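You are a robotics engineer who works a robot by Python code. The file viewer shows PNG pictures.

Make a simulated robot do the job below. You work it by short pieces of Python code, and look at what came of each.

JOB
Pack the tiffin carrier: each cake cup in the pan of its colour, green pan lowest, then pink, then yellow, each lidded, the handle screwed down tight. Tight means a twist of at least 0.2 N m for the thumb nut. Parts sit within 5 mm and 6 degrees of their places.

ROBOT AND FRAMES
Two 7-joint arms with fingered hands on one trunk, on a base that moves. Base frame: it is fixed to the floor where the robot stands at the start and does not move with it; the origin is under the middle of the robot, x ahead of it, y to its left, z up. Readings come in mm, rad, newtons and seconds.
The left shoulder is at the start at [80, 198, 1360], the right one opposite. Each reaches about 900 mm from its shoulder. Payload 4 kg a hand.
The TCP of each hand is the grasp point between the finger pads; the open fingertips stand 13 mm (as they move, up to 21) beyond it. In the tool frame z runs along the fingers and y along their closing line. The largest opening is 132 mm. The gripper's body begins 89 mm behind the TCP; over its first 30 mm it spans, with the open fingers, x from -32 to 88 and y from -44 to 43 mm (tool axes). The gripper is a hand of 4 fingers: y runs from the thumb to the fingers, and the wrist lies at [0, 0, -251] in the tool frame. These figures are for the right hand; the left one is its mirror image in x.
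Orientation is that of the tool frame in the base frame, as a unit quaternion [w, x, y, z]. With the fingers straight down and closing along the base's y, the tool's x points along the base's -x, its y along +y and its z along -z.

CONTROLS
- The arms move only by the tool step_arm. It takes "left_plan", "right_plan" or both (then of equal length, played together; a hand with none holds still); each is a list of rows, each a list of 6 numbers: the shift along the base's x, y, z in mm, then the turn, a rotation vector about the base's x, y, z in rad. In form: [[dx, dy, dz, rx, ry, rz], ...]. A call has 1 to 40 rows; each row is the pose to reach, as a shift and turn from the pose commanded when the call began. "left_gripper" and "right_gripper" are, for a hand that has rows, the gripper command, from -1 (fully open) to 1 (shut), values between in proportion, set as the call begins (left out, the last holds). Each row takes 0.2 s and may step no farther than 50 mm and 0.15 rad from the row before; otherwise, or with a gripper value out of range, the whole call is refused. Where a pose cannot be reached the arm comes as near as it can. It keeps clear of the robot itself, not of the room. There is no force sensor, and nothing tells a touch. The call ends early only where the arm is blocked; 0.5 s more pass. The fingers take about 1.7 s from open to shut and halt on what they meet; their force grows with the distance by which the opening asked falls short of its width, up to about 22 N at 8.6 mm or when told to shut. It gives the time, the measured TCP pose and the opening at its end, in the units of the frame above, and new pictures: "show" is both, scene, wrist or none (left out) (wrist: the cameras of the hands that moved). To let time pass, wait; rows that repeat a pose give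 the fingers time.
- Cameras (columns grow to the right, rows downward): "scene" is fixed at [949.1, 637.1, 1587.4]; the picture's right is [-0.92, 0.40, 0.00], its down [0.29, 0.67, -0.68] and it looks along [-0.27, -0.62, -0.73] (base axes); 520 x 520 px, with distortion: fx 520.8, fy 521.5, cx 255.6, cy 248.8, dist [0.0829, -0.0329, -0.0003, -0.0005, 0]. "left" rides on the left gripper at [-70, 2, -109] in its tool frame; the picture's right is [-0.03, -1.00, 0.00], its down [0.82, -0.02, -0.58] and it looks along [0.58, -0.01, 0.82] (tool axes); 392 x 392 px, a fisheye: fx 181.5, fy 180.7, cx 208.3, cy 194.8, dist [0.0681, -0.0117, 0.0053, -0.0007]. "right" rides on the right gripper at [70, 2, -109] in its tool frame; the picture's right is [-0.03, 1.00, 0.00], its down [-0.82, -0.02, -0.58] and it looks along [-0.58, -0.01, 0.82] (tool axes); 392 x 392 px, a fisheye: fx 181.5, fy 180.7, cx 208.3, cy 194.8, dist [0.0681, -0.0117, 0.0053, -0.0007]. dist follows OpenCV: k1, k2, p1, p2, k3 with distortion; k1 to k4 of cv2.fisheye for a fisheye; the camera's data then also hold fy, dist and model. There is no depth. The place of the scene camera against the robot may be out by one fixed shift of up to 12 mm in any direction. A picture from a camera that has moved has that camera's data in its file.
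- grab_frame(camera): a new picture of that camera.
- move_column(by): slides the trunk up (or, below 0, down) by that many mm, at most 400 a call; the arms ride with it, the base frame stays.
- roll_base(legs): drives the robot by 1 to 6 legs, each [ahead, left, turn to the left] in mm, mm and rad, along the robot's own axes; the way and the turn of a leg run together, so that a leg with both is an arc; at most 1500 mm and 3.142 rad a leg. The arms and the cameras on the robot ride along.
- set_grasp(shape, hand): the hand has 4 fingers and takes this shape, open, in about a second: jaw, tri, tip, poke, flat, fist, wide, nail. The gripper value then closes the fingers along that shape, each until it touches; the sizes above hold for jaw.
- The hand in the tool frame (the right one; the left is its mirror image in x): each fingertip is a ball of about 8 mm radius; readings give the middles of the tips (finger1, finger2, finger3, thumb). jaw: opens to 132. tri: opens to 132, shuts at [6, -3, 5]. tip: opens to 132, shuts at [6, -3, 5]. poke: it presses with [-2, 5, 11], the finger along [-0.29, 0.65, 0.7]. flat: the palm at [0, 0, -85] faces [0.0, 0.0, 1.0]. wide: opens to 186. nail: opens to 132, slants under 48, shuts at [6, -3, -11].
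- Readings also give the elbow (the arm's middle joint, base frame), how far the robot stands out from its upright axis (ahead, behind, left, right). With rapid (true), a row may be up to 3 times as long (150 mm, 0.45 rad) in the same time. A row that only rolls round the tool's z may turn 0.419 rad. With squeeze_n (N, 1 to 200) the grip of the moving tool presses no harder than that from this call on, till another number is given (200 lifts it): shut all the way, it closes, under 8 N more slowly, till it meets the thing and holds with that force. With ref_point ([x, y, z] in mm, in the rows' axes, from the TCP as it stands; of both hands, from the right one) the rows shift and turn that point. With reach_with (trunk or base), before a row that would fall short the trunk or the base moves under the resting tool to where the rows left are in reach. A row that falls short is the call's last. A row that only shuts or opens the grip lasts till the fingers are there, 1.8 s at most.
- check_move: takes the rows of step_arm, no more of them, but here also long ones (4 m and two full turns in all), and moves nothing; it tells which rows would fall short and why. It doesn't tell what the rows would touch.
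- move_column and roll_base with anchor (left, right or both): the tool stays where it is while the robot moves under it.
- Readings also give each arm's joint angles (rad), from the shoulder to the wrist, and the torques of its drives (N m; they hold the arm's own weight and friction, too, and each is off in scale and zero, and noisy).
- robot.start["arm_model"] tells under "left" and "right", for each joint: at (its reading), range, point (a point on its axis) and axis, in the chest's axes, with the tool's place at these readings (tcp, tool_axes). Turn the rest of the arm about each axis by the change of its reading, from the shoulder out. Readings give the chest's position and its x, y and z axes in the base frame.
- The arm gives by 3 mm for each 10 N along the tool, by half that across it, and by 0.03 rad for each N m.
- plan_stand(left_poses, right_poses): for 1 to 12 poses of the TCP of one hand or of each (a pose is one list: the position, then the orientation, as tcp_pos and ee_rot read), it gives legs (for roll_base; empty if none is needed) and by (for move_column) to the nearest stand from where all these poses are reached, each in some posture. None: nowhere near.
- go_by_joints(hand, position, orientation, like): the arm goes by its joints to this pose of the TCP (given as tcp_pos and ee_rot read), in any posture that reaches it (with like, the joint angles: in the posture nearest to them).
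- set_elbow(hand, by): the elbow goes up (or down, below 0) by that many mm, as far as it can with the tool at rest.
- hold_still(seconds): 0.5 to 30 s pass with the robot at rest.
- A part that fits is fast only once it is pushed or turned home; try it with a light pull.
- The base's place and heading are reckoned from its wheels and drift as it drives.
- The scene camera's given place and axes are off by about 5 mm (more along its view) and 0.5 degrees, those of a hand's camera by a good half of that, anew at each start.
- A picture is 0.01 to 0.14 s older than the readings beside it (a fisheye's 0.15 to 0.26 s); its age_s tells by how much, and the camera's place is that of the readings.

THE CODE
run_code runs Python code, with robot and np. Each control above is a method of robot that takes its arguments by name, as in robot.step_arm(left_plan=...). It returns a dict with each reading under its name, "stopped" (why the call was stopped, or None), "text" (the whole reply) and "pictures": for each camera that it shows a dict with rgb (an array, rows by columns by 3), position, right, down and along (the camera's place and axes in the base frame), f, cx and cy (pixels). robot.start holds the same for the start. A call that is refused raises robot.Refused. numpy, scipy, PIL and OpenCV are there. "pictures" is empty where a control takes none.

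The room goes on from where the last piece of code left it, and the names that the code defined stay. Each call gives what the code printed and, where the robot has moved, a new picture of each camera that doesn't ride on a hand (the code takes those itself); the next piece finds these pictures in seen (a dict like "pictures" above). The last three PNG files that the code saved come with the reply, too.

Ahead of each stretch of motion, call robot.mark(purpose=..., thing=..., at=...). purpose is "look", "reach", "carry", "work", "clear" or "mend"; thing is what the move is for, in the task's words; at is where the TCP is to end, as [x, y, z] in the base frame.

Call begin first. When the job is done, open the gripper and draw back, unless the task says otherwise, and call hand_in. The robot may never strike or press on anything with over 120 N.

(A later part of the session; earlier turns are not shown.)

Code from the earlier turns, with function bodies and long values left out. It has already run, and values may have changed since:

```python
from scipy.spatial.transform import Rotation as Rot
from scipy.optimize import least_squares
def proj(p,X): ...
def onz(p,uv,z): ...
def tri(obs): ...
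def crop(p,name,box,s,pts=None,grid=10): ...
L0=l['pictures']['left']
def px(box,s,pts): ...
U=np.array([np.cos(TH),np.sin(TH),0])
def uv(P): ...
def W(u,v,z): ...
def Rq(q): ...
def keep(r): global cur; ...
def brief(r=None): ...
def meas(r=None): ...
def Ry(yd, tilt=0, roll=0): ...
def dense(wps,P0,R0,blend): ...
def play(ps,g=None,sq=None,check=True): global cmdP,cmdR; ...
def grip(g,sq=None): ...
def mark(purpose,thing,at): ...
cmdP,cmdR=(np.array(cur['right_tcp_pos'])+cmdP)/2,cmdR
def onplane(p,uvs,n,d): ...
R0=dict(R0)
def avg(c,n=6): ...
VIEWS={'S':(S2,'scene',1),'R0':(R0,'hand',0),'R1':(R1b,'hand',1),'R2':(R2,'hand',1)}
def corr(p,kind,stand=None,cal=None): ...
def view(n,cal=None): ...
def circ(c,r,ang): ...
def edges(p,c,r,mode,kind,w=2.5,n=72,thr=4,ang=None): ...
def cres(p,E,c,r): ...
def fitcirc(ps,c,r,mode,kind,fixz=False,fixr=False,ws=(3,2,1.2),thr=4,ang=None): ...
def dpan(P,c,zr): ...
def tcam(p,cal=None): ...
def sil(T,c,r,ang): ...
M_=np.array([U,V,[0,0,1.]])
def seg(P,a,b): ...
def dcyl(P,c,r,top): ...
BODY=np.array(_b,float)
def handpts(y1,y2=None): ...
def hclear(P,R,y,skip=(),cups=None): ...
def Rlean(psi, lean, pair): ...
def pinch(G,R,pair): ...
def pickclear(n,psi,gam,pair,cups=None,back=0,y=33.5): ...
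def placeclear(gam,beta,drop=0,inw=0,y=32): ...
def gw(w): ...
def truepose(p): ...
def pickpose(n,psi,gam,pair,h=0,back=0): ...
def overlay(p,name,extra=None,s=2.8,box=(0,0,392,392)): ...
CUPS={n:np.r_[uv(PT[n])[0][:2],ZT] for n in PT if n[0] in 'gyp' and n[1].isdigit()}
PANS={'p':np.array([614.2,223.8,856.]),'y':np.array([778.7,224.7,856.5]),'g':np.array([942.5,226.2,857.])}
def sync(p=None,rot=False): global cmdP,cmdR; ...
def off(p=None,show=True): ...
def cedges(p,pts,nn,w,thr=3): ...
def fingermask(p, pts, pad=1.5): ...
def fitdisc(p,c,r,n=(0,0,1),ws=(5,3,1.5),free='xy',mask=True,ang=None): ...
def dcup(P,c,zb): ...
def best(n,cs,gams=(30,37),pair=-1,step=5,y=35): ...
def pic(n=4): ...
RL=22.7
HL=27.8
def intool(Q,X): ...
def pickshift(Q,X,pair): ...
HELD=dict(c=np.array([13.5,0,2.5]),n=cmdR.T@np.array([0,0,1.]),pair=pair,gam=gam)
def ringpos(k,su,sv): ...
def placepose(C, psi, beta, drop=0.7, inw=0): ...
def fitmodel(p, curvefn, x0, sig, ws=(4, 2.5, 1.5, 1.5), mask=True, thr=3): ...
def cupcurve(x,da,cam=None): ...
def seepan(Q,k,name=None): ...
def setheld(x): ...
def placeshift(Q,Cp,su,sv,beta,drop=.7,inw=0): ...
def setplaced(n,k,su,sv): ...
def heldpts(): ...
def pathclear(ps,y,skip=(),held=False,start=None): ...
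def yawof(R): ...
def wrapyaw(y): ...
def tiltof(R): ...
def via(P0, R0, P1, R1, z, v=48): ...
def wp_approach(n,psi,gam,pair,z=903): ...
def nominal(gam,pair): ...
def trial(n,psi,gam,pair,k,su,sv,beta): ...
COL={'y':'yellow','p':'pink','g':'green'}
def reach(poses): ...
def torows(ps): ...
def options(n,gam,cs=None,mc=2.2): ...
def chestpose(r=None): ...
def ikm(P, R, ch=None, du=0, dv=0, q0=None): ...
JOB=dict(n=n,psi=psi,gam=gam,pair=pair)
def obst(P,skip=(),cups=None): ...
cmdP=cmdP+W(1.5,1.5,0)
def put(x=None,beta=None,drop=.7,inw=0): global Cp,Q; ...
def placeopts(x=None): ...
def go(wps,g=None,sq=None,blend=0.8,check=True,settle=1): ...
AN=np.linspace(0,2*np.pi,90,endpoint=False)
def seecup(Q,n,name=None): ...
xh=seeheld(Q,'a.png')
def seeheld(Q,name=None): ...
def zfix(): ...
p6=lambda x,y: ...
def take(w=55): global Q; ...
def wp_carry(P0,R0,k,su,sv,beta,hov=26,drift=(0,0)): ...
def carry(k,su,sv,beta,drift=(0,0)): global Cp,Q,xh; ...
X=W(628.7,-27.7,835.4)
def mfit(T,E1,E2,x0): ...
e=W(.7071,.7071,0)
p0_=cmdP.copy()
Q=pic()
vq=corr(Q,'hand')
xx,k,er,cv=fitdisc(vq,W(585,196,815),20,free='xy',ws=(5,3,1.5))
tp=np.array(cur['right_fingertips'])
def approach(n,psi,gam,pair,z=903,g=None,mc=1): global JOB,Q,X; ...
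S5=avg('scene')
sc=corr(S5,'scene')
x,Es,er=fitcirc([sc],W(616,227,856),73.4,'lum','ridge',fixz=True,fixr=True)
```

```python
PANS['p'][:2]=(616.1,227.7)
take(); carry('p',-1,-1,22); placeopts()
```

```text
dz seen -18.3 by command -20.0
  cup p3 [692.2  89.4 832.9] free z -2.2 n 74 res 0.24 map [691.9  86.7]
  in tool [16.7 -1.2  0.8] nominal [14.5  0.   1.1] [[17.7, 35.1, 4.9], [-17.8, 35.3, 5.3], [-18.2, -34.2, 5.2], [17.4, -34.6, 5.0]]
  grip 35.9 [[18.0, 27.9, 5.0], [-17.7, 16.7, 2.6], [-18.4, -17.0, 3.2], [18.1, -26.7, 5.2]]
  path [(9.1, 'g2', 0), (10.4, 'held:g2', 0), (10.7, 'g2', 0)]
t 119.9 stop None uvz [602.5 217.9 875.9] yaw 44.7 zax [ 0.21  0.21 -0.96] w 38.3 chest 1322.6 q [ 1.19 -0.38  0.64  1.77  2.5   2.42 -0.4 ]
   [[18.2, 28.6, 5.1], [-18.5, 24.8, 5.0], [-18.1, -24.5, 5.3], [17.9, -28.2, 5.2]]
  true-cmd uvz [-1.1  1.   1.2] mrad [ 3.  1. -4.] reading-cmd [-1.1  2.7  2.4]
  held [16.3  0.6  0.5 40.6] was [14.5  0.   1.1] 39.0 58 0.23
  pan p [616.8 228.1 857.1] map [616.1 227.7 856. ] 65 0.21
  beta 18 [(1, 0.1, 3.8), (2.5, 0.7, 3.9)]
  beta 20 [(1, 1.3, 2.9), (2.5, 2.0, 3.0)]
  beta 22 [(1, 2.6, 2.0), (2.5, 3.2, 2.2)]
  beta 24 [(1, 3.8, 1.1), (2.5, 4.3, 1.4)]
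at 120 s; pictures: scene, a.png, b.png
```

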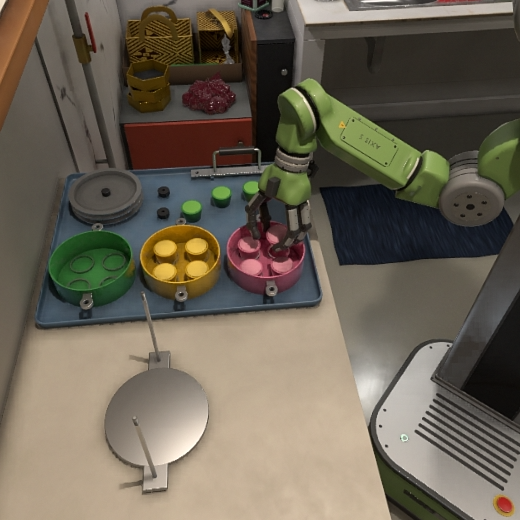

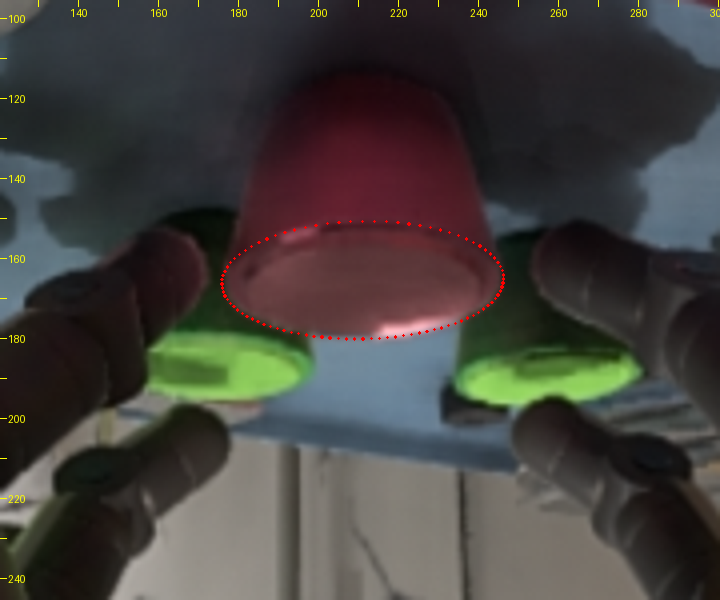

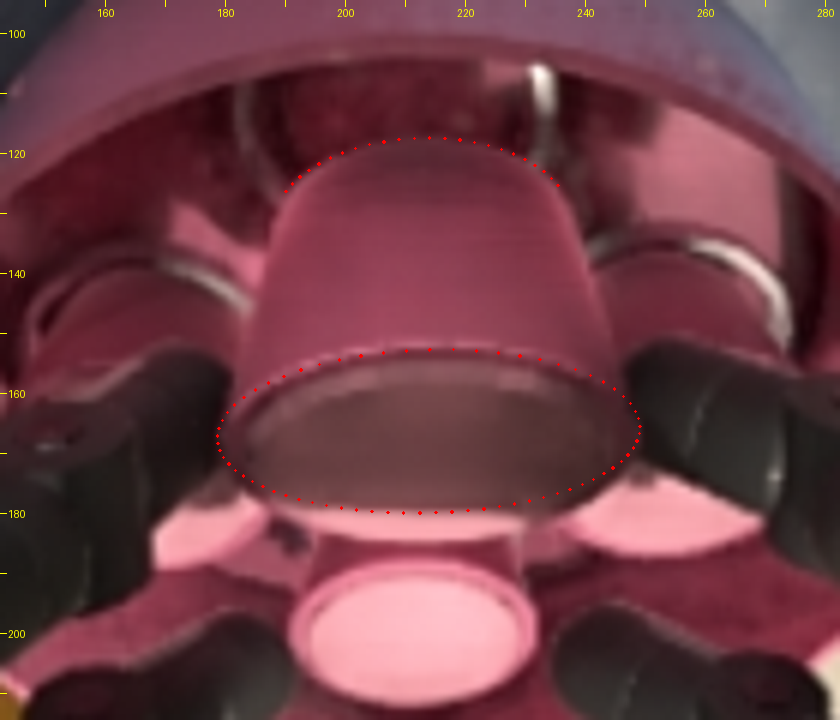

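```python
zfix(); put([16,.4,.7,39.5],22,1.2,-.4)
c,A=chestpose(); sh=uv(c+A@[78,-197,0])[0]; print('shoulder',sh,cur['robot x, y, heading'])
for du,dv in ((120,0),(135,0),(145,0),(135,-30)):
    print(du,dv)
    for k,su,sv,gam,beta,pair in (('g',1,1,12,11,-1),('g',1,1,12,11,1),('g',1,-1,38,22,1),('g',1,-1,35,24,1),('g',-1,1,38,22,1),('g',-1,-1,12,11,1)):
        nominal(gam,pair); P,R=placepose(ringpos(k,su,sv),np.degrees(np.arctan2(sv,su)),beta); print('  ',(su,sv,gam,beta,pair),'wrist u',uv(P-R@[0,0,251])[0].round(0),[(ch,ikm(P,R,ch,du,dv)) for ch in (1322,1290,1260)])
```

```text
shift [  2.9  -0.1 -25.6] clear (np.float64(2.7), 'panp')
   [[18.0, 27.5, 5.4], [-17.7, 22.9, 4.9], [-18.1, -23.8, 4.6], [18.1, -28.0, 6.0]]
  open [[18.4, 33.2, 5.2], [-18.1, 33.5, 5.4], [-17.6, -32.7, 6.3], [18.2, -32.7, 6.1]]
  pan p [616.6 228.6 857.2] map [616.1 227.7 856. ] 66 0.2
  cup p3 [586.6 198.1 836.2] free z -2.5 n 71 res 0.23 map [586.3 198.3]
  off ring [ 0.3 -0.2 25.8]
shoulder [ 264.5   274.05 1322.6 ] [167.8, 315.0, 0.503]
120 0
   (1, 1, 12, 11, -1) wrist u [ 960.  244. 1093.] [(1322, '0.38 j5'), (1290, '0.46 j5'), (1260, '0.53 j5')]
   (1, 1, 12, 11, 1) wrist u [ 960.  244. 1093.] [(1322, '0.06 j7'), (1290, '0.02 j7'), (1260, '0.00 j7')]
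   (1, -1, 38, 22, 1) wrist u [1004.  165. 1089.] [(1322, 'X17 j5'), (1290, 'X9 j5'), (1260, 'X3 j5')]
   (1, -1, 35, 24, 1) wrist u [ 987.  181. 1093.] [(1322, 'X3 j5'), (1290, '0.29 j5'), (1260, '0.40 j5')]
   (-1, 1, 38, 22, 1) wrist u [ 881.  287. 1089.] [(1322, '0.57 j5'), (1290, '0.63 j5'), (1260, '0.67 j5')]
   (-1, -1, 12, 11, 1) wrist u [ 925.  209. 1093.] [(1322, '0.43 j5'), (1290, '0.51 j5'), (1260, '0.54 j5')]
135 0
   (1, 1, 12, 11, -1) wrist u [ 960.  244. 1093.] [(1322, '0.42 j5'), (1290, '0.50 j5'), (1260, '0.56 j5')]
   (1, 1, 12, 11, 1) wrist u [ 960.  244. 1093.] [(1322, '0.05 j7'), (1290, '0.01 j7'), (1260, 'X1 j4')]
   (1, -1, 38, 22, 1) wrist u [1004.  165. 1089.] [(1322, 'X7 j5'), (1290, '0.25 j5'), (1260, '0.39 j5')]
   (1, -1, 35, 24, 1) wrist u [ 987.  181. 1093.] [(1322, '0.28 j5'), (1290, '0.39 j5'), (1260, '0.48 j5')]
   (-1, 1, 38, 22, 1) wrist u [ 881.  287. 1089.] [(1322, '0.59 j5'), (1290, '0.65 j5'), (1260, '0.68 j5')]
   (-1, -1, 12, 11, 1) wrist u [ 925.  209. 1093.] [(1322, '0.46 j5'), (1290, '0.54 j5'), (1260, '0.55 j5')]
145 0
   (1, 1, 12, 11, -1) wrist u [ 960.  244. 1093.] [(1322, '0.45 j5'), (1290, '0.53 j5'), (1260, '0.57 j5')]
   (1, 1, 12, 11, 1) wrist u [ 960.  244. 1093.] [(1322, '0.04 j7'), (1290, '0.00 j7'), (1260, 'X3 j4')]
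   (1, -1, 38, 22, 1) wrist u [1004.  165. 1089.] [(1322, '0.18 j5'), (1290, '0.34 j5'), (1260, '0.45 j5')]
   (1, -1, 35, 24, 1) wrist u [ 987.  181. 1093.] [(1322, '0.33 j5'), (1290, '0.44 j5'), (1260, '0.49 j6')]
   (-1, 1, 38, 22, 1) wrist u [ 881.  287. 1089.] [(1322, '0.60 j5'), (1290, '0.66 j5'), (1260, '0.68 j6')]
   (-1, -1, 12, 11, 1) wrist u [ 925.  209. 1093.] [(1322, '0.48 j5'), (1290, '0.54 j5'), (1260, '0.55 j5')]
135 -30
   (1, 1, 12, 11, -1) wrist u [ 960.  244. 1093.] [(1322, '0.42 j5'), (1290, '0.51 j5'), (1260, '0.56 j5')]
   (1, 1, 12, 11, 1) wrist u [ 960.  244. 1093.] [(1322, '0.09 j7'), (1290, '0.05 j7'), (1260, '0.02 j7')]
   (1, -1, 38, 22, 1) wrist u [1004.  165. 1089.] [(1322, 'X3 j5'), (1290, '0.28 j5'), (1260, '0.40 j5')]
   (1, -1, 35, 24, 1) wrist u [ 987.  181. 1093.] [(1322, '0.29 j5'), (1290, '0.39 j5'), (1260, '0.48 j5')]
   (-1, 1, 38, 22, 1) wrist u [ 881.  287. 1089.] [(1322, '0.61 j5'), (1290, '0.67 j5'), (1260, '0.68 j6')]
   (-1, -1, 12, 11, 1) wrist u [ 925.  209. 1093.] [(1322, '0.47 j5'), (1290, '0.54 j5'), (1260, '0.55 j5')]
at 123 s; pictures: scene, c.png
```

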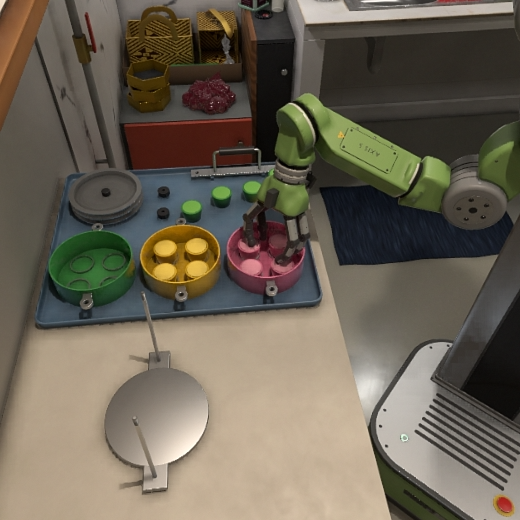

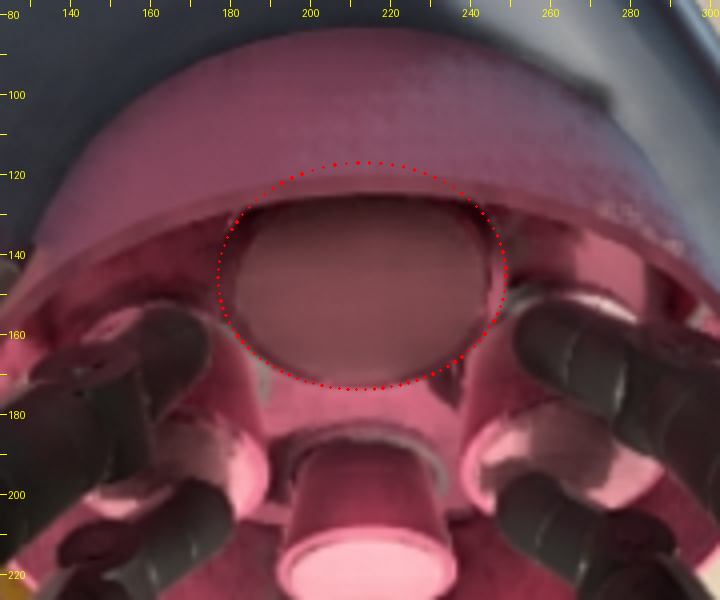

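```python
S5=avg('scene'); sc=corr(S5,'scene'); Pc,Rc=truepose(Q); wr=Pc-Rc@[0,0,251]
a=np.linspace(0,6.28,60); crop(S5,'a.png',(230,60,400,230),6,np.r_[sil(sc,wr,45,a),sil(sc,wr,60,a),proj(sc,wr)])
vs={k:view(k) for k in VIEWS}
for z in (802,805): print('wall foot',z,uv(onz(vs['R2'],px((0,0),2.5,[(520,348),(700,367)]),z)).round(0).tolist(),uv(onz(vs['R1'],px((0,0),2.5,[(180,550),(400,678),(560,742)]),z)).round(0).tolist(),uv(onz(vs['S'],[(57,178),(0,425)],z)).round(0).tolist())
print('front edge',uv(onz(vs['S'],[(299,164),(330,272),(394,519)],804)).round(0).tolist())
print('shelf back',uv(onplane(vs['R2'],px((0,0),2.5,[(165,758),(892,757),(974,719)]),U,1068)).round(0).tolist())
crop(L0,'b.png',(180,0,392,120),6); crop(R0,'c.png',(200,80,380,185),7)
```

```text
scene frame noise 1.0945162665415484 [[949.1, 637.2, 1587.4], [949.1, 637.2, 1587.4]]
wall foot 802 [[1057.0, 382.0, 802.0], [1063.0, 635.0, 802.0]] [[1060.0, 366.0, 802.0], [1055.0, 705.0, 802.0], [1037.0, 1025.0, 802.0]] [[1065.0, -85.0, 802.0], [1055.0, 509.0, 802.0]]
wall foot 805 [[1052.0, 382.0, 805.0], [1058.0, 632.0, 805.0]] [[1055.0, 366.0, 805.0], [1051.0, 703.0, 805.0], [1032.0, 1020.0, 805.0]] [[1064.0, -81.0, 805.0], [1053.0, 511.0, 805.0]]
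front edge [[500.0, -85.0, 804.0], [491.0, 257.0, 804.0], [491.0, 698.0, 804.0]]
shelf back [[1068.0, -42.0, 1308.0], [1068.0, 969.0, 1407.0], [1068.0, 1241.0, 1413.0]]
at 123 s; pictures: a.png, b.png, c.png
```

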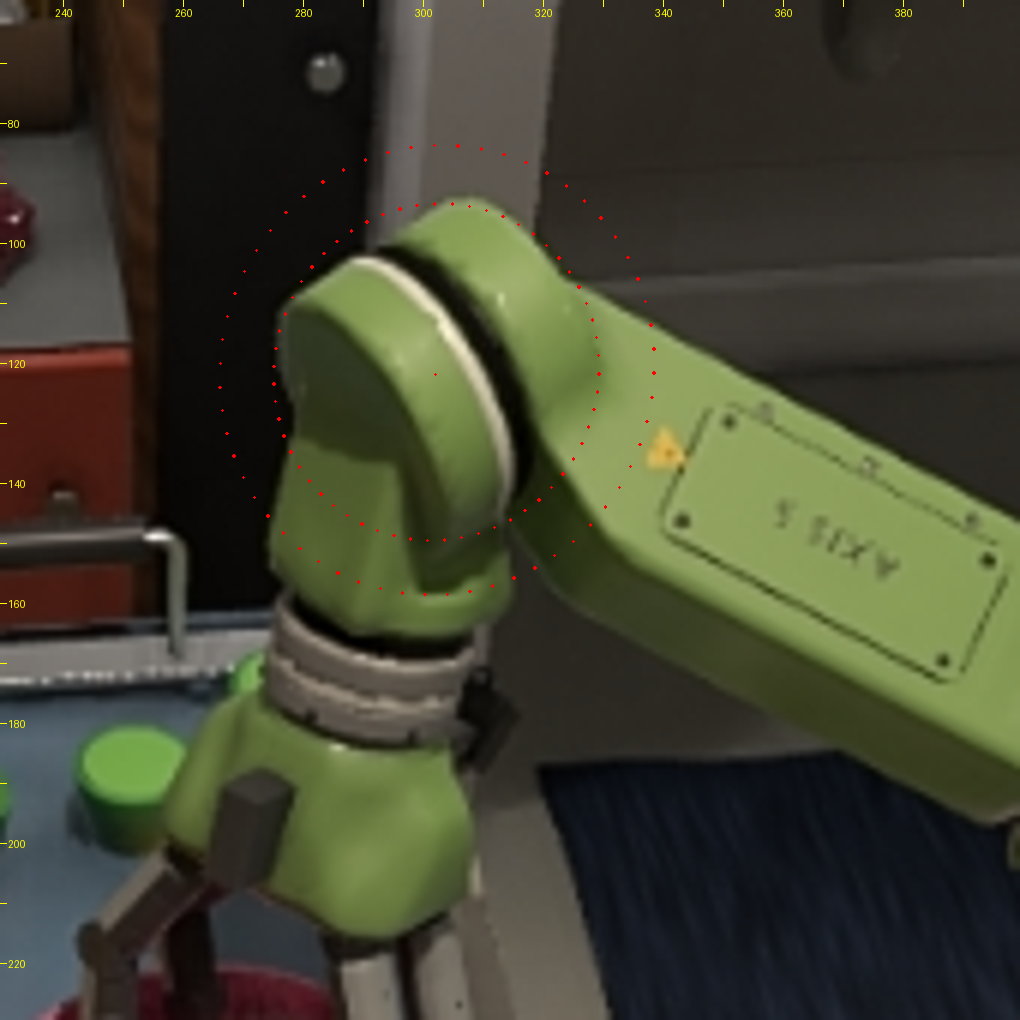

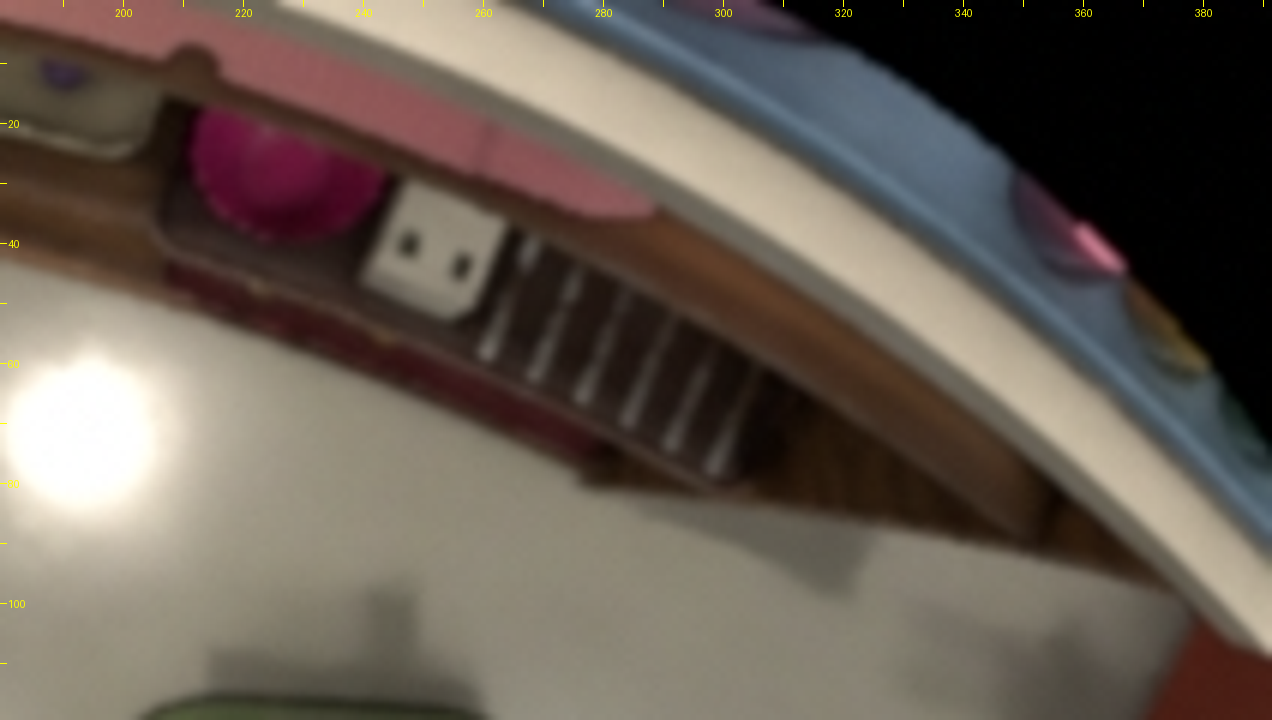

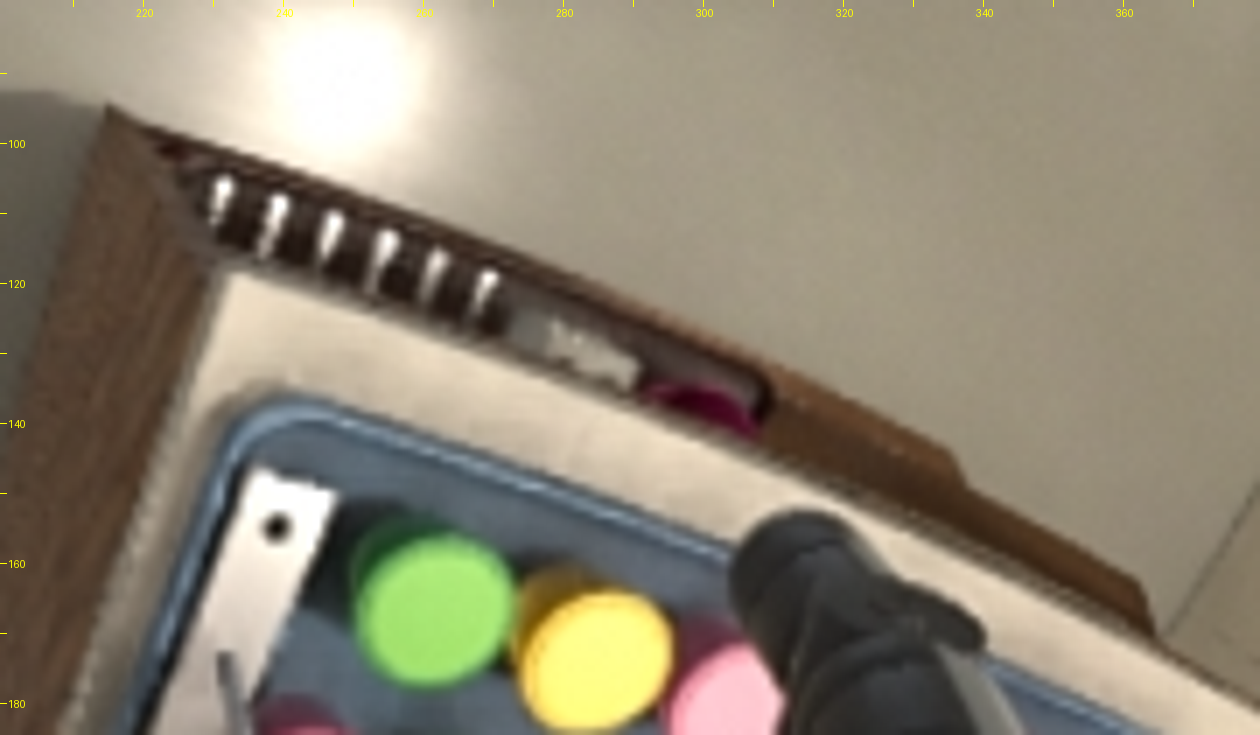

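```python
L0c=dict(L0)
for a,b in (((299,77.5),(231.2,106)),((260.5,58),(269,119)),((206,38),(308.5,133)),((276,80.5),(214.5,94.5))): 
    X_,e_=tri([(L0c,a),(R0,b)]); print(uv(X_)[0].round(0),e_)
BODY[-1,3]=49
_ob=obst
def obst(P,skip=(),cups=None):
    D=_ob(P,skip,cups); D['wall']=1057-P[:,0]; D['shelf']=np.maximum(1405-P[:,2],825-P[:,0]); return D
for gam,beta,drop in ((38,22,1.2),(37,23,2.5),(36,23,2.5),(35,23,3)):
    nominal(gam,1); P,R=placepose(ringpos('g',1,-1),-45,beta,drop); H,r_=handpts(32.5); cs={'a':np.array([972.8,256.5,810.2]),'b':np.array([912.2,195.9,810.2])}
    D=obst((H@R.T+P)@M_.T,(),cs); print(gam,beta,drop,{k:round(float((v-r_).min()),1) for k,v in D.items() if (v-r_).min()<25},uv(P-R@[0,0,251])[0].round(0),[ikm(P,R,ch,130,0) for ch in (1322,1295)])
for nm,P,R in (('lid low',W(939,16,815),Ry(0)),('lid low t10',W(939,16,815),Ry(-25,10)),('handle',W(652,-61,875),Ry(0)),('pink',W(616,228,850),Ry(45)),('pink up',W(616,228,925),Ry(45)),('top',W(817,521,1060),Ry(45)),('rod1',W(817,428,1020),Ry(0)),('rod2',W(816,615,1020),Ry(0)),('nut',W(820,-3,820),Ry(0))):
    print(nm,[(dv,ch,ikm(P,R,ch,130,dv)) for dv in (0,) for ch in (1295,1330,1370)])
for m in ('g1','g2','g3','g4'): print(m,best(m,CUPS,(12,37),y=35.5))
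```

```text
[513. -43. 378.] [array([-0.1,  0. ]), array([-0.,  0.])]
[512. 128. 374.] [array([-0.1,  0.1]), array([-0.1,  0. ])]
[504. 339. 369.] [array([-0.2,  1.2]), array([-0.2,  0.9])]
[ 514. -100.  -47.] [array([-0.1,  0.2]), array([-0.1,  0.2])]
38 22 1.2 {'a': 2.0, 'b': 2.0, 'pang': 2.7, 'earg': 15.3, 'wall': 4.2, 'floor': 24.1} [1004.  165. 1090.] ['X10 j5', 'X3 j5']
37 23 2.5 {'a': 2.2, 'b': 2.2, 'pang': 3.8, 'earg': 16.8, 'wall': 10.8} [ 997.  171. 1093.] ['X4 j5', '0.27 j5']
36 23 2.5 {'a': 1.6, 'b': 1.6, 'pang': 4.1, 'earg': 17.1, 'wall': 12.5} [ 994.  175. 1094.] ['X1 j5', '0.30 j5']
35 23 3 {'a': 1.5, 'b': 1.5, 'pang': 4.4, 'earg': 17.6, 'wall': 13.7} [ 991.  178. 1095.] ['0.22 j5', '0.33 j5']
lid low [(0, 1295, '0.24 j5'), (0, 1330, 'X8 j5'), (0, 1370, 'X22 j5')]
lid low t10 [(0, 1295, '0.28 j5'), (0, 1330, '0.21 j5'), (0, 1370, '0.12 j5')]
handle [(0, 1295, '0.13 j1'), (0, 1330, '0.13 j1'), (0, 1370, '0.13 j1')]
pink [(0, 1295, '0.30 j2'), (0, 1330, '0.42 j6'), (0, 1370, '0.55 j6')]
pink up [(0, 1295, '0.05 j2'), (0, 1330, '0.17 j2'), (0, 1370, '0.30 j2')]
top [(0, 1295, '0.11 j3'), (0, 1330, '0.19 j3'), (0, 1370, '0.29 j6')]
rod1 [(0, 1295, '0.04 j3'), (0, 1330, '0.15 j3'), (0, 1370, '0.28 j6')]
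rod2 [(0, 1295, '0.30 j6'), (0, 1330, '0.38 j6'), (0, 1370, '0.46 j6')]
nut [(0, 1295, '0.47 j1'), (0, 1330, '0.45 j5'), (0, 1370, '0.35 j5')]
g1 [(12, [(-75, 7.8), (0, 14.5), (55, 3.1), (105, 6.0), (135, 8.1)]), (37, [(-65, 6.7), (-20, 9.5), (40, 1.3), (95, 4.0), (140, 12.8)])]
g2 [(12, [(-140, 14.5), (10, 14.3), (140, 6.1)]), (37, [(-140, 14.5), (-55, 2.5), (25, 14.5), (70, 7.5), (155, 10.1)])]
g3 [(12, [(-170, 12.8), (-40, 6.6), (15, 10.4), (45, 10.6)]), (37, [(-180, 14.5), (-110, 7.5), (-40, 2.7), (40, 14.5), (125, 3.2)])]
g4 [(12, [(-120, 13.6), (-95, 10.2), (40, 14.5), (105, 7.1), (130, 4.1)]), (37, [(-120, 14.5), (-35, 4.0), (50, 14.5), (100, 12.6), (170, 4.4)])]
at 123 s; pictures: none, as the robot has not moved
```

```python
def take(w=55,gwid=36,sq=6):
    global Q
    n,pair=JOB['n'],JOB['pair']; d=pickshift(Q,X,pair); exp=(pickpose(n,JOB['psi'],JOB['gam'],pair)[0]-cmdP)[2]; print('  dz seen',d[2].round(1),'by command',exp.round(1))
    assert np.hypot(d[0],d[1])<7 and abs(d[2]-exp)<4,d
    d[2]=(d[2]+exp)/2
    tgt=cmdP+d; go([(tgt+[0,0,16.5],None,7),(tgt,None,9)],g=gw(w),sq=200,blend=.4,settle=0)
    Q=pic(); X2=seecup(Q,n,'a.png'); t=intool(Q,X2); nominal(JOB['gam'],pair); print('  in tool',t.round(1),'nominal',HELD['c'].round(1),cur['right_fingertips'])
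    assert np.linalg.norm(t-HELD['c'])<4
    grip(gw(gwid),sq); print('  grip',cur['right_gripper_width'],cur['right_fingertips']); tp=np.array(cur['right_fingertips']); used=tp[[0,3]] if pair>0 else tp[[1,2]]
    assert 52<used[0,1]-used[1,1]<62
print([(psi,pickclear('g1',psi,12,-1,None,0,35.5)) for psi in (0,8,15)])
approach('g1',5,12,-1,z=910); take(gwid=31,sq=8)
S5=avg('scene'); sc=corr(S5,'scene')
crop(S5,'b.png',(220,205,320,305),7,proj(sc,np.concatenate([circ(W(*CUPS[m][:2],CUPS[m][2]+HL),RL,AN[::3]) for m in ('p1','p2','p3','p4')])))
```

```text
[(0, (np.float64(14.5), 'floor')), (8, (np.float64(10.9), 'handle')), (15, (np.float64(4.6), 'handle'))]
  path [(4.5, 'p3', 0), (9.1, 'g1', 11), (10.2, 'panp', 0)]
t 125.6 stop None uvz [544.8 -20.1 857.4] yaw 5.3 zax [-0.21 -0.02 -0.98] w 47.5 chest 1322.3 q [ 1.54 -0.02  0.74  1.13  1.88  2.64 -0.4 ]
  true-cmd uvz [-0.9 -0.7 -1. ] mrad [-0.  0.  5.] reading-cmd [-0.4 -0.5 -0.5]
  cup g1 [569.2 -17.2 827.9] free z -13.5 n 39 res 0.43 map [561.7 -18.2]
  shift [  8.4   1.7 -25.8]
  dz seen -25.8 by command -20.0
Traceback (most recent call last):
  File "code92", line 13, in <module>
    approach('g1',5,12,-1,z=910); take(gwid=31,sq=8)
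                                  ~~~~^^^^^^^^^^^^^^
  File "code92", line 5, in take
    assert np.hypot(d[0],d[1])<7 and abs(d[2]-exp)<4,d
           ^^^^^^^^^^^^^^^^^^^^^^^^^^^^^^^^^^^^^^^^^
AssertionError: [  8.5   -0.96 -25.8 ]
at 126 s; pictures: scene, a.png
```

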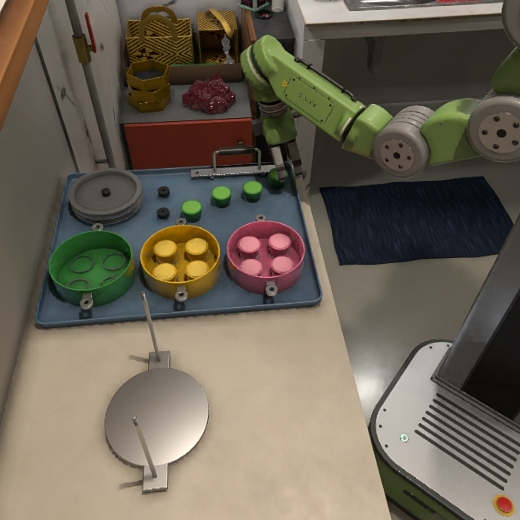

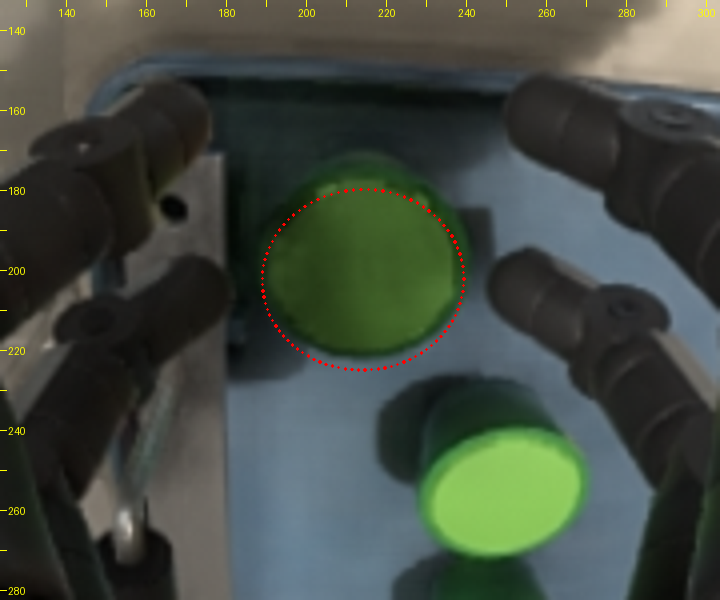

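```python
vq=corr(Q,'hand')
for m in ('g3','g1'):
    c=W(*CUPS[m][:2],835.6); x,Es,er=fitcirc([vq],c,20,'max','fall',fixz=True,ws=(2.5,1.5,1.2),thr=2); print(m,uv(x[:3]).round(1),x[3].round(1),len(Es[0]),er.round(2),CUPS[m])
x,k,e_,cv=fitdisc(vq,W(561.7,-18.2,834.6),RL,free='xy',ws=(2,1.5)); print(uv(x[:3]),k,e_)
g_=Q.copy(); g_['rgb']=(255*(Q['rgb']/255.)**.55).astype(np.uint8); crop(g_,'a.png',(170,155,280,280),8,np.r_[cv[::2],proj(vq,circ(W(561.7,-18.2,835.6),20,AN[::2]))])
S5=avg('scene'); sc=corr(S5,'scene')
crop(S5,'b.png',(220,205,320,305),7,proj(sc,np.concatenate([circ(W(*CUPS[m][:2],CUPS[m][2]+HL),RL,AN[::3]) for m in ('p1','p2','p3','p4')])))
```

```text
g3 [[625.5  24.6 835.6]] 19.6 64 0.18 [628.   22.5 806.8]
g1 [[562.4 -17.9 835.6]] 19.3 58 0.35 [561.7 -18.2 806.8]
[[561.86 -17.64 834.6 ]] 84 0.21
scene frame noise 1.0930520883023287 [[949.1, 637.2, 1587.4], [949.1, 637.2, 1587.4]]
at 126 s; pictures: a.png, b.png
```

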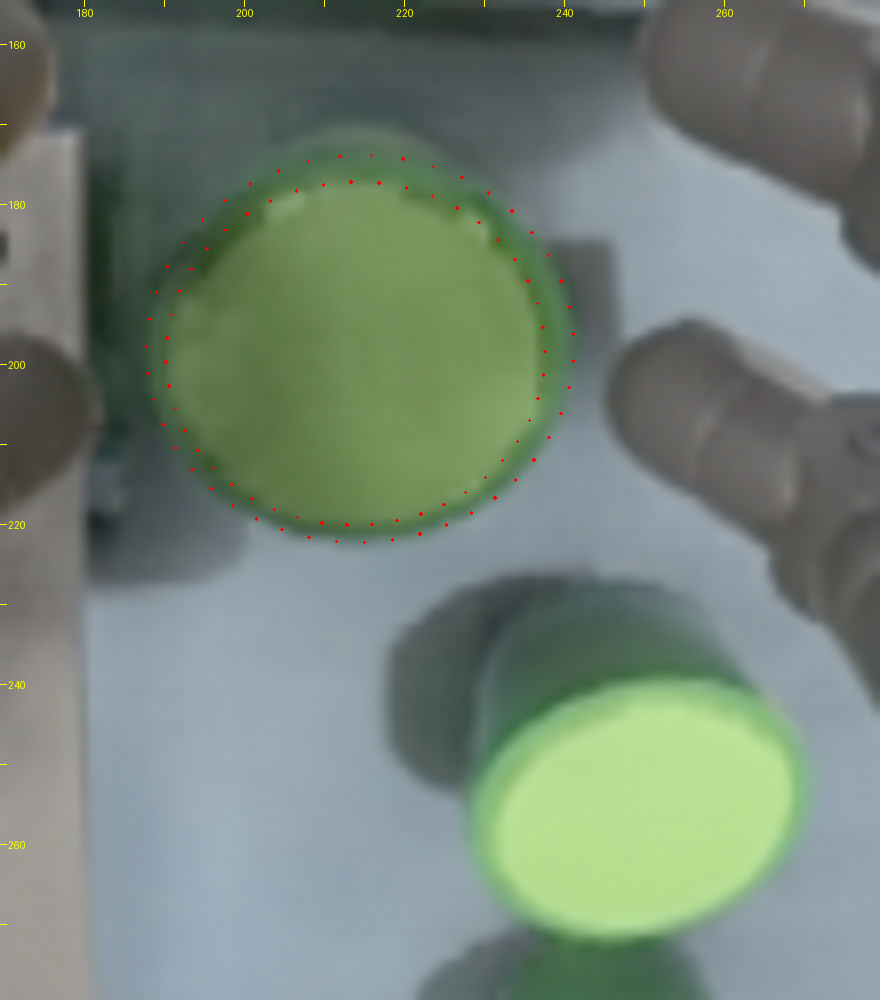

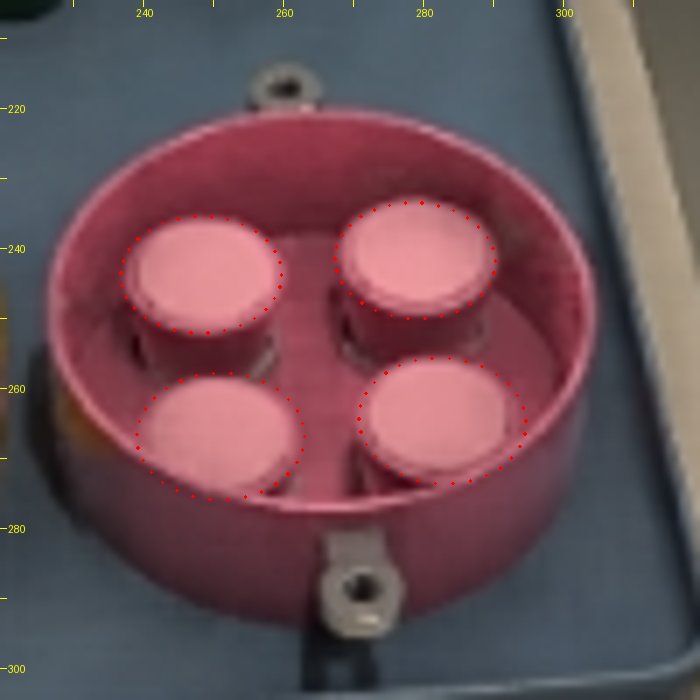

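```python
def seecup(Q,n,name=None):
    vq=corr(Q,'hand'); c=CUPS[n]; c0=W(c[0],c[1],c[2]+HL); res=[]
    fn=lambda x,da: np.r_[circ(x,RL,AN+da),circ(x+[0,0,1.],19.6,AN[::2]+da)]
    for d in ((0,0,0),(2,0,0),(-2,0,0),(0,2,0),(0,-2,0),(0,0,2),(0,0,-2)):
        x,k,e,cv=fitmodel(vq,fn,c0+d,[4,4,1.5],ws=(2.2,1.8,1.5),thr=2.5); res.append((e/k*100+.02*np.linalg.norm((x-c0)*[1,1,2]),x,k,e,cv))
    _,x,k,e,cv=min(res,key=lambda a:a[0])
    print('  cup',n,uv(x)[0].round(1),'n',k,'res',e,'map',c[:2].round(1))
    if name: m=cv.mean(0).astype(int); g_=(255*(Q['rgb']/255.)**.65).astype(np.uint8); crop(g_,name,(m[0]-90,max(m[1]-70,0),m[0]+90,max(m[1]-70,0)+150),4,cv[:90])
    return x
X=seecup(Q,'g1'); take(gwid=31,sq=8)
JOB.update(k='g',su=1,sv=1,beta=11); P,R=placepose(ringpos('g',1,1),45,11)
Pa=P+W(-130,0,64+27); w=[(cmdP+[0,0,30],cmdR,22),(cmdP+W(0,10,68),cmdR,35),(Pa,R,48)]
print(pathclear(dense(w,cmdP,cmdR,.8),29,('g1',),True)); mark('carry','green cake cup',P); go(w,settle=0); brief()
r=keep(robot.roll_base(legs=[[89.0,-94.8,0]])); print(r['stopped'],r['robot x, y, heading']); brief()
keep(robot.move_column(by=-27)); brief(); print(uv(cmdP+W(130,0,-27)))
Q=pic(); overlay(corr(Q,'hand'),'b.png')
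```

```text
cup g1 [562.4 -17.6 833.8] n 115 res 0.2 map [561.7 -18.2]
  dz seen -19.9 by command -20.0
  cup g1 [563.6 -18.  834.3] n 124 res 0.18 map [561.7 -18.2]
  in tool [-17.2   0.5   0.9] nominal [-16.8   0.    0. ] [[18.0, 34.4, 4.8], [-19.0, 34.7, 4.6], [-17.8, -34.7, 5.8], [18.3, -34.9, 6.2]]
  grip 33.2 [[17.4, 15.3, 1.9], [-17.6, 27.3, 5.1], [-17.9, -27.1, 5.3], [18.5, -18.3, 2.9]]
[(12.3, 'handle', 0), (13.5, 'handle', 0), (15.9, 'handle', 1)]
t 131.4 stop None uvz [826.4 239.  935.1] yaw 44.9 zax [-0.01 -0.01 -1.  ] w 32.6 chest 1322.9 q [ 0.88  0.65  0.34  0.89  2.19  2.44 -0.21]
None [295.3, 275.2, 0.503]
t 136.5 stop None uvz [957.9 236.1 936.1] yaw 44.7 zax [-0.01 -0.01 -1.  ] w 31.9 chest 1321.8 q [ 0.88  0.65  0.34  0.89  2.19  2.44 -0.21]
t 137.5 stop None uvz [957.7 236.6 907.2] yaw 44.7 zax [-0.01 -0.01 -1.  ] w 32.1 chest 1298.6 q [ 0.88  0.65  0.33  0.89  2.2   2.42 -0.2 ]
[[956.92 240.62 905.81]]
at 138 s; pictures: scene, a.png, b.png
```

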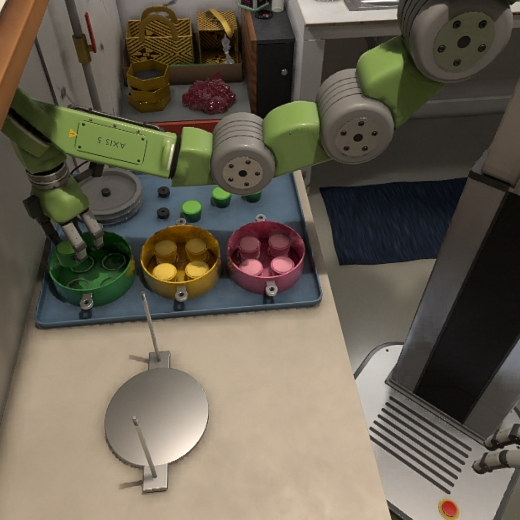

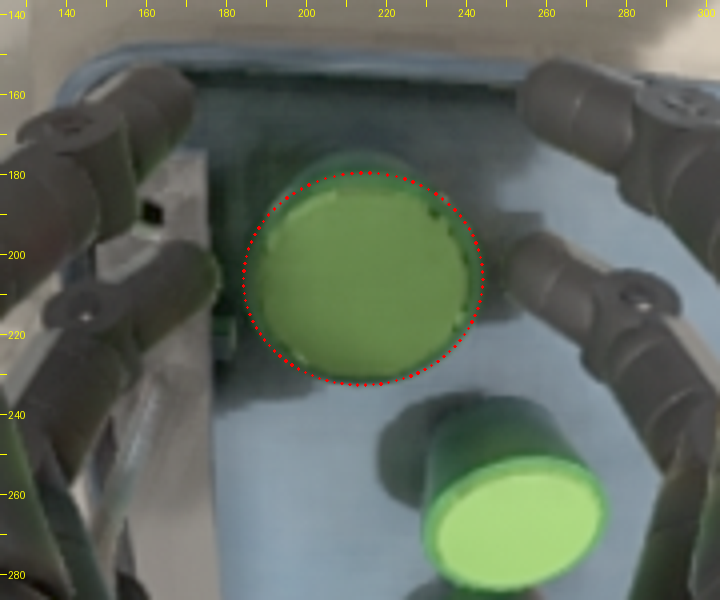

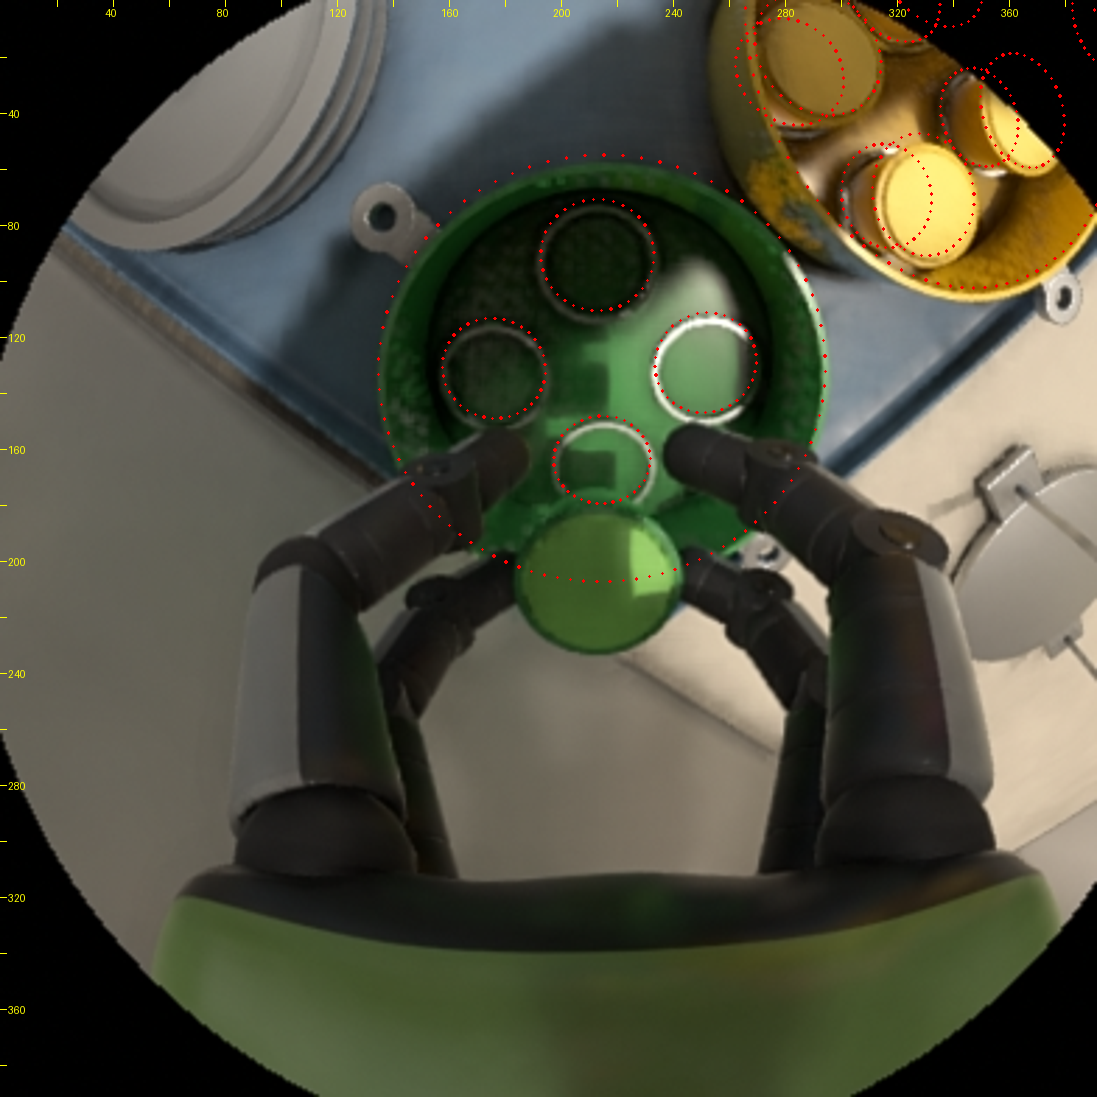

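```python
def seerings(Q,k,rings,c0=None,name=None):
    vq=corr(Q,'hand'); c=W(*PANS[k]) if c0 is None else c0.copy(); x=c.copy(); offs=[W(30.3*a,30.3*b,-42.3) for a,b in rings]
    for w in (4,2.5,1.5):
        Es=[]
        for o_ in offs:
            E=edges(vq,x+o_,21,'lum','ridge',w,n=48,thr=1.5); Es.append(E[~fingermask(Q,E[:,:2])] if len(E) else E)
        o=least_squares(lambda y:np.r_[np.concatenate([cres(vq,E,y+o_,21) for E,o_ in zip(Es,offs) if len(E)]),(y[2]-c[2])*1.],x,loss='cauchy',f_scale=.5); x=o.x
    print('  rings',k,uv(x)[0].round(1),'map',PANS[k],[len(E) for E in Es],round(np.median(abs(o.fun)),2))
    if name: crop(Q,name,(110,40,320,250),4.5,np.concatenate([E[:,:2] for E in Es]))
    return x
Cr=seerings(Q,'g',((-1,-1),(1,-1),(-1,1)),W(944.5,228,857),'a.png'); Cp=seepan(Q,'g')
vq=corr(Q,'hand'); x=fitdisc(vq,W(811,257,837.5),RL,free='xy')[0]; print('y2',uv(x[:3]),CUPS['y2'])
Pc,Rc=truepose(Q); print('cam-derived TCP',uv(Pc),'reading',uv(meas()[0]),'rot',Rot.from_matrix(Rc@cmdR.T).as_rotvec()*1000)
```

```text
rings g [944.7 228.8 856.5] map [942.5 226.2 857. ] [46, 42, 43] 0.25
  pan g [944.8 229.4 857.4] map [942.5 226.2 857. ] 83 0.29
y2 [[810.06 259.06 837.5 ]] [809.  255.  809.7]
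cam-derived TCP [[957.98 236.85 907.37]] reading [[957.71 236.57 907.2 ]] rot [ 3.65  3.9  -4.18]
at 138 s; pictures: a.png
```

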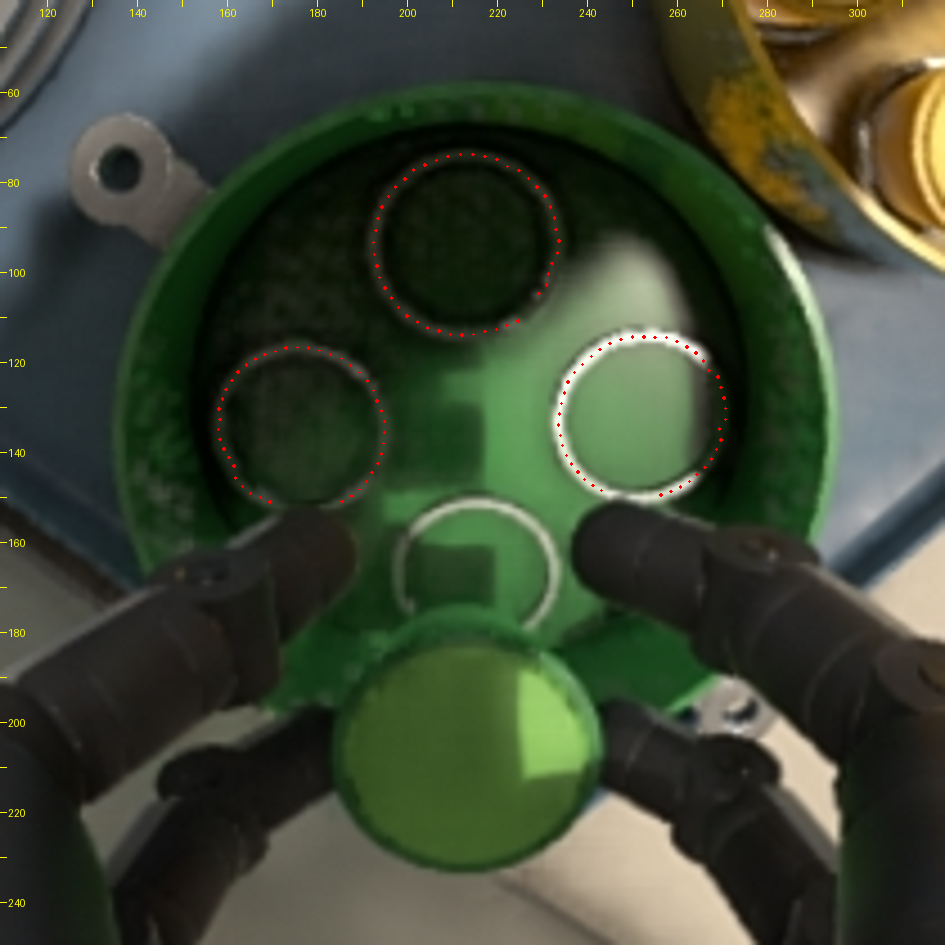

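```python
DRIFT=W(1.9,3.0,0)
def shot(c='right'):
    p=dict(robot.grab_frame(camera=c)['pictures'][c]); p['st']=cur
    if c=='right': p['position']=np.array(p['position'])-DRIFT
    return p
def meas(r=None):
    r=r or cur; return np.array(r['right_tcp_pos'],float)-DRIFT,Rq(r['right_ee_rot'])
def chestpose(r=None):
    r=r or cur; return np.array(r['chest position'],float)-DRIFT,np.array(r['chest axes'],float).T
Q=pic(); cmdP=truepose(Q)[0]-[0,0,.7]; cmdR=Rot.from_rotvec([0,0,-.005]).as_matrix()@cmdR
Cp=seerings(Q,'g',((-1,-1),(1,-1),(-1,1))); Cp[2]=857.0
def put(x=None,beta=None,drop=.7,inw=0,rng=(-33,-17)):
    global Q,Cp
    setheld(xh if x is None else x); j=JOB; beta=beta or j['beta']; P,R=placeshift(Q,Cp,j['su'],j['sv'],beta,drop,inw)
    Pn,Rn=placepose(ringpos(j['k'],j['su'],j['sv']),np.degrees(np.arctan2(j['sv'],j['su'])),beta,drop,inw); cl=hclear(Pn,Rn,32.5,(j['n'],))
    print('  shift',uv(P-cmdP)[0].round(1),'clear',cl)
    assert np.hypot(*(P-cmdP)[:2])<9 and rng[0]<(P-cmdP)[2]<rng[1] and cl[0]>1
    go(([(P+[0,0,26],R,22)] if (P-cmdP)[2]<-40 else [])+[(P+[0,0,10],R,12),(P,R,8)],blend=.4,settle=0); print('  ',cur['right_fingertips'])
    mark('clear',COL[j['k']]+' cake cup',cmdP+[0,0,50]); play([(cmdP,cmdR)]*(1 if j['pair']>0 else 6),gw(49 if j['pair']>0 else 50),200,False)
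    tp=np.array(cur['right_fingertips']); print('  open',tp.tolist()); used=tp[[0,3]] if j['pair']>0 else tp[[1,2]]
    if used[0,1]-used[1,1]<63: keep(robot.hold_still(seconds=0.5)); print('  open',cur['right_fingertips'])
    Q=pic(); Cp=seepan(Q,j['k']); n=j['n']; CUPS[n]=uv(Cp+W(30.3*j['su'],30.3*j['sv'],-47.3))[0]; Xc=seecup(Q,n,'c.png'); print('  off ring',(uv(Xc)[0]-CUPS[n]).round(1)); setplaced(n,j['k'],j['su'],j['sv'])
T=tcam(Q); x,k,e_,cv=fitmodel(T,lambda x,da:cupcurve(x,da)[:70],[-17,0,.8,-11.5],[2,.6,1.5,.3]); print(x,k,e_)
put([x[0],x[1],x[2],-11],11,.5,-.6,rng=(-72,-58))
trial('g3',-170,12,1,'g',-1,-1,11); print(best('g3',CUPS,(12,),y=35.5))
```

```text
rings g [942.8 225.8 856.4] map [942.5 226.2 857. ] [45, 42, 43] 0.28
[-16.03  -0.37  -0.93 -11.59] 45 0.2
  shift [  1.9   7.6 -67. ] clear (np.float64(1.7), 'pang')
   [[17.9, 23.5, 4.9], [-18.4, 26.0, 4.4], [-17.9, -25.8, 5.1], [18.0, -23.0, 4.6]]
  open [[18.0, 33.3, 5.0], [-17.9, 27.0, 5.3], [-17.6, -26.6, 4.9], [17.9, -32.7, 5.4]]
  open [[18.0, 33.3, 5.0], [-17.7, 28.0, 5.2], [-17.7, -28.0, 4.9], [17.9, -32.7, 5.4]]
  pan g [943.8 226.5 856.4] map [942.5 226.2 857. ] 89 0.14
  cup g1 [972.6 255.8 839.6] n 68 res 0.44 map [974.1 256.8]
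  off ring [-1.5 -1.  30.5]
g3 -170 12 1 | every row is in reach | rows 13 15 | pick 12.8 appr (2.7, 'g1', 0) carry [(4.7, 'pang', 14), (5.2, 'pang', 14)] open (np.float64(2.9), 'pang')
[(12, [(-170, 12.8), (-30, 14.5), (5, 14.5), (55, 13.7)])]
at 142 s; pictures: scene, c.png
```

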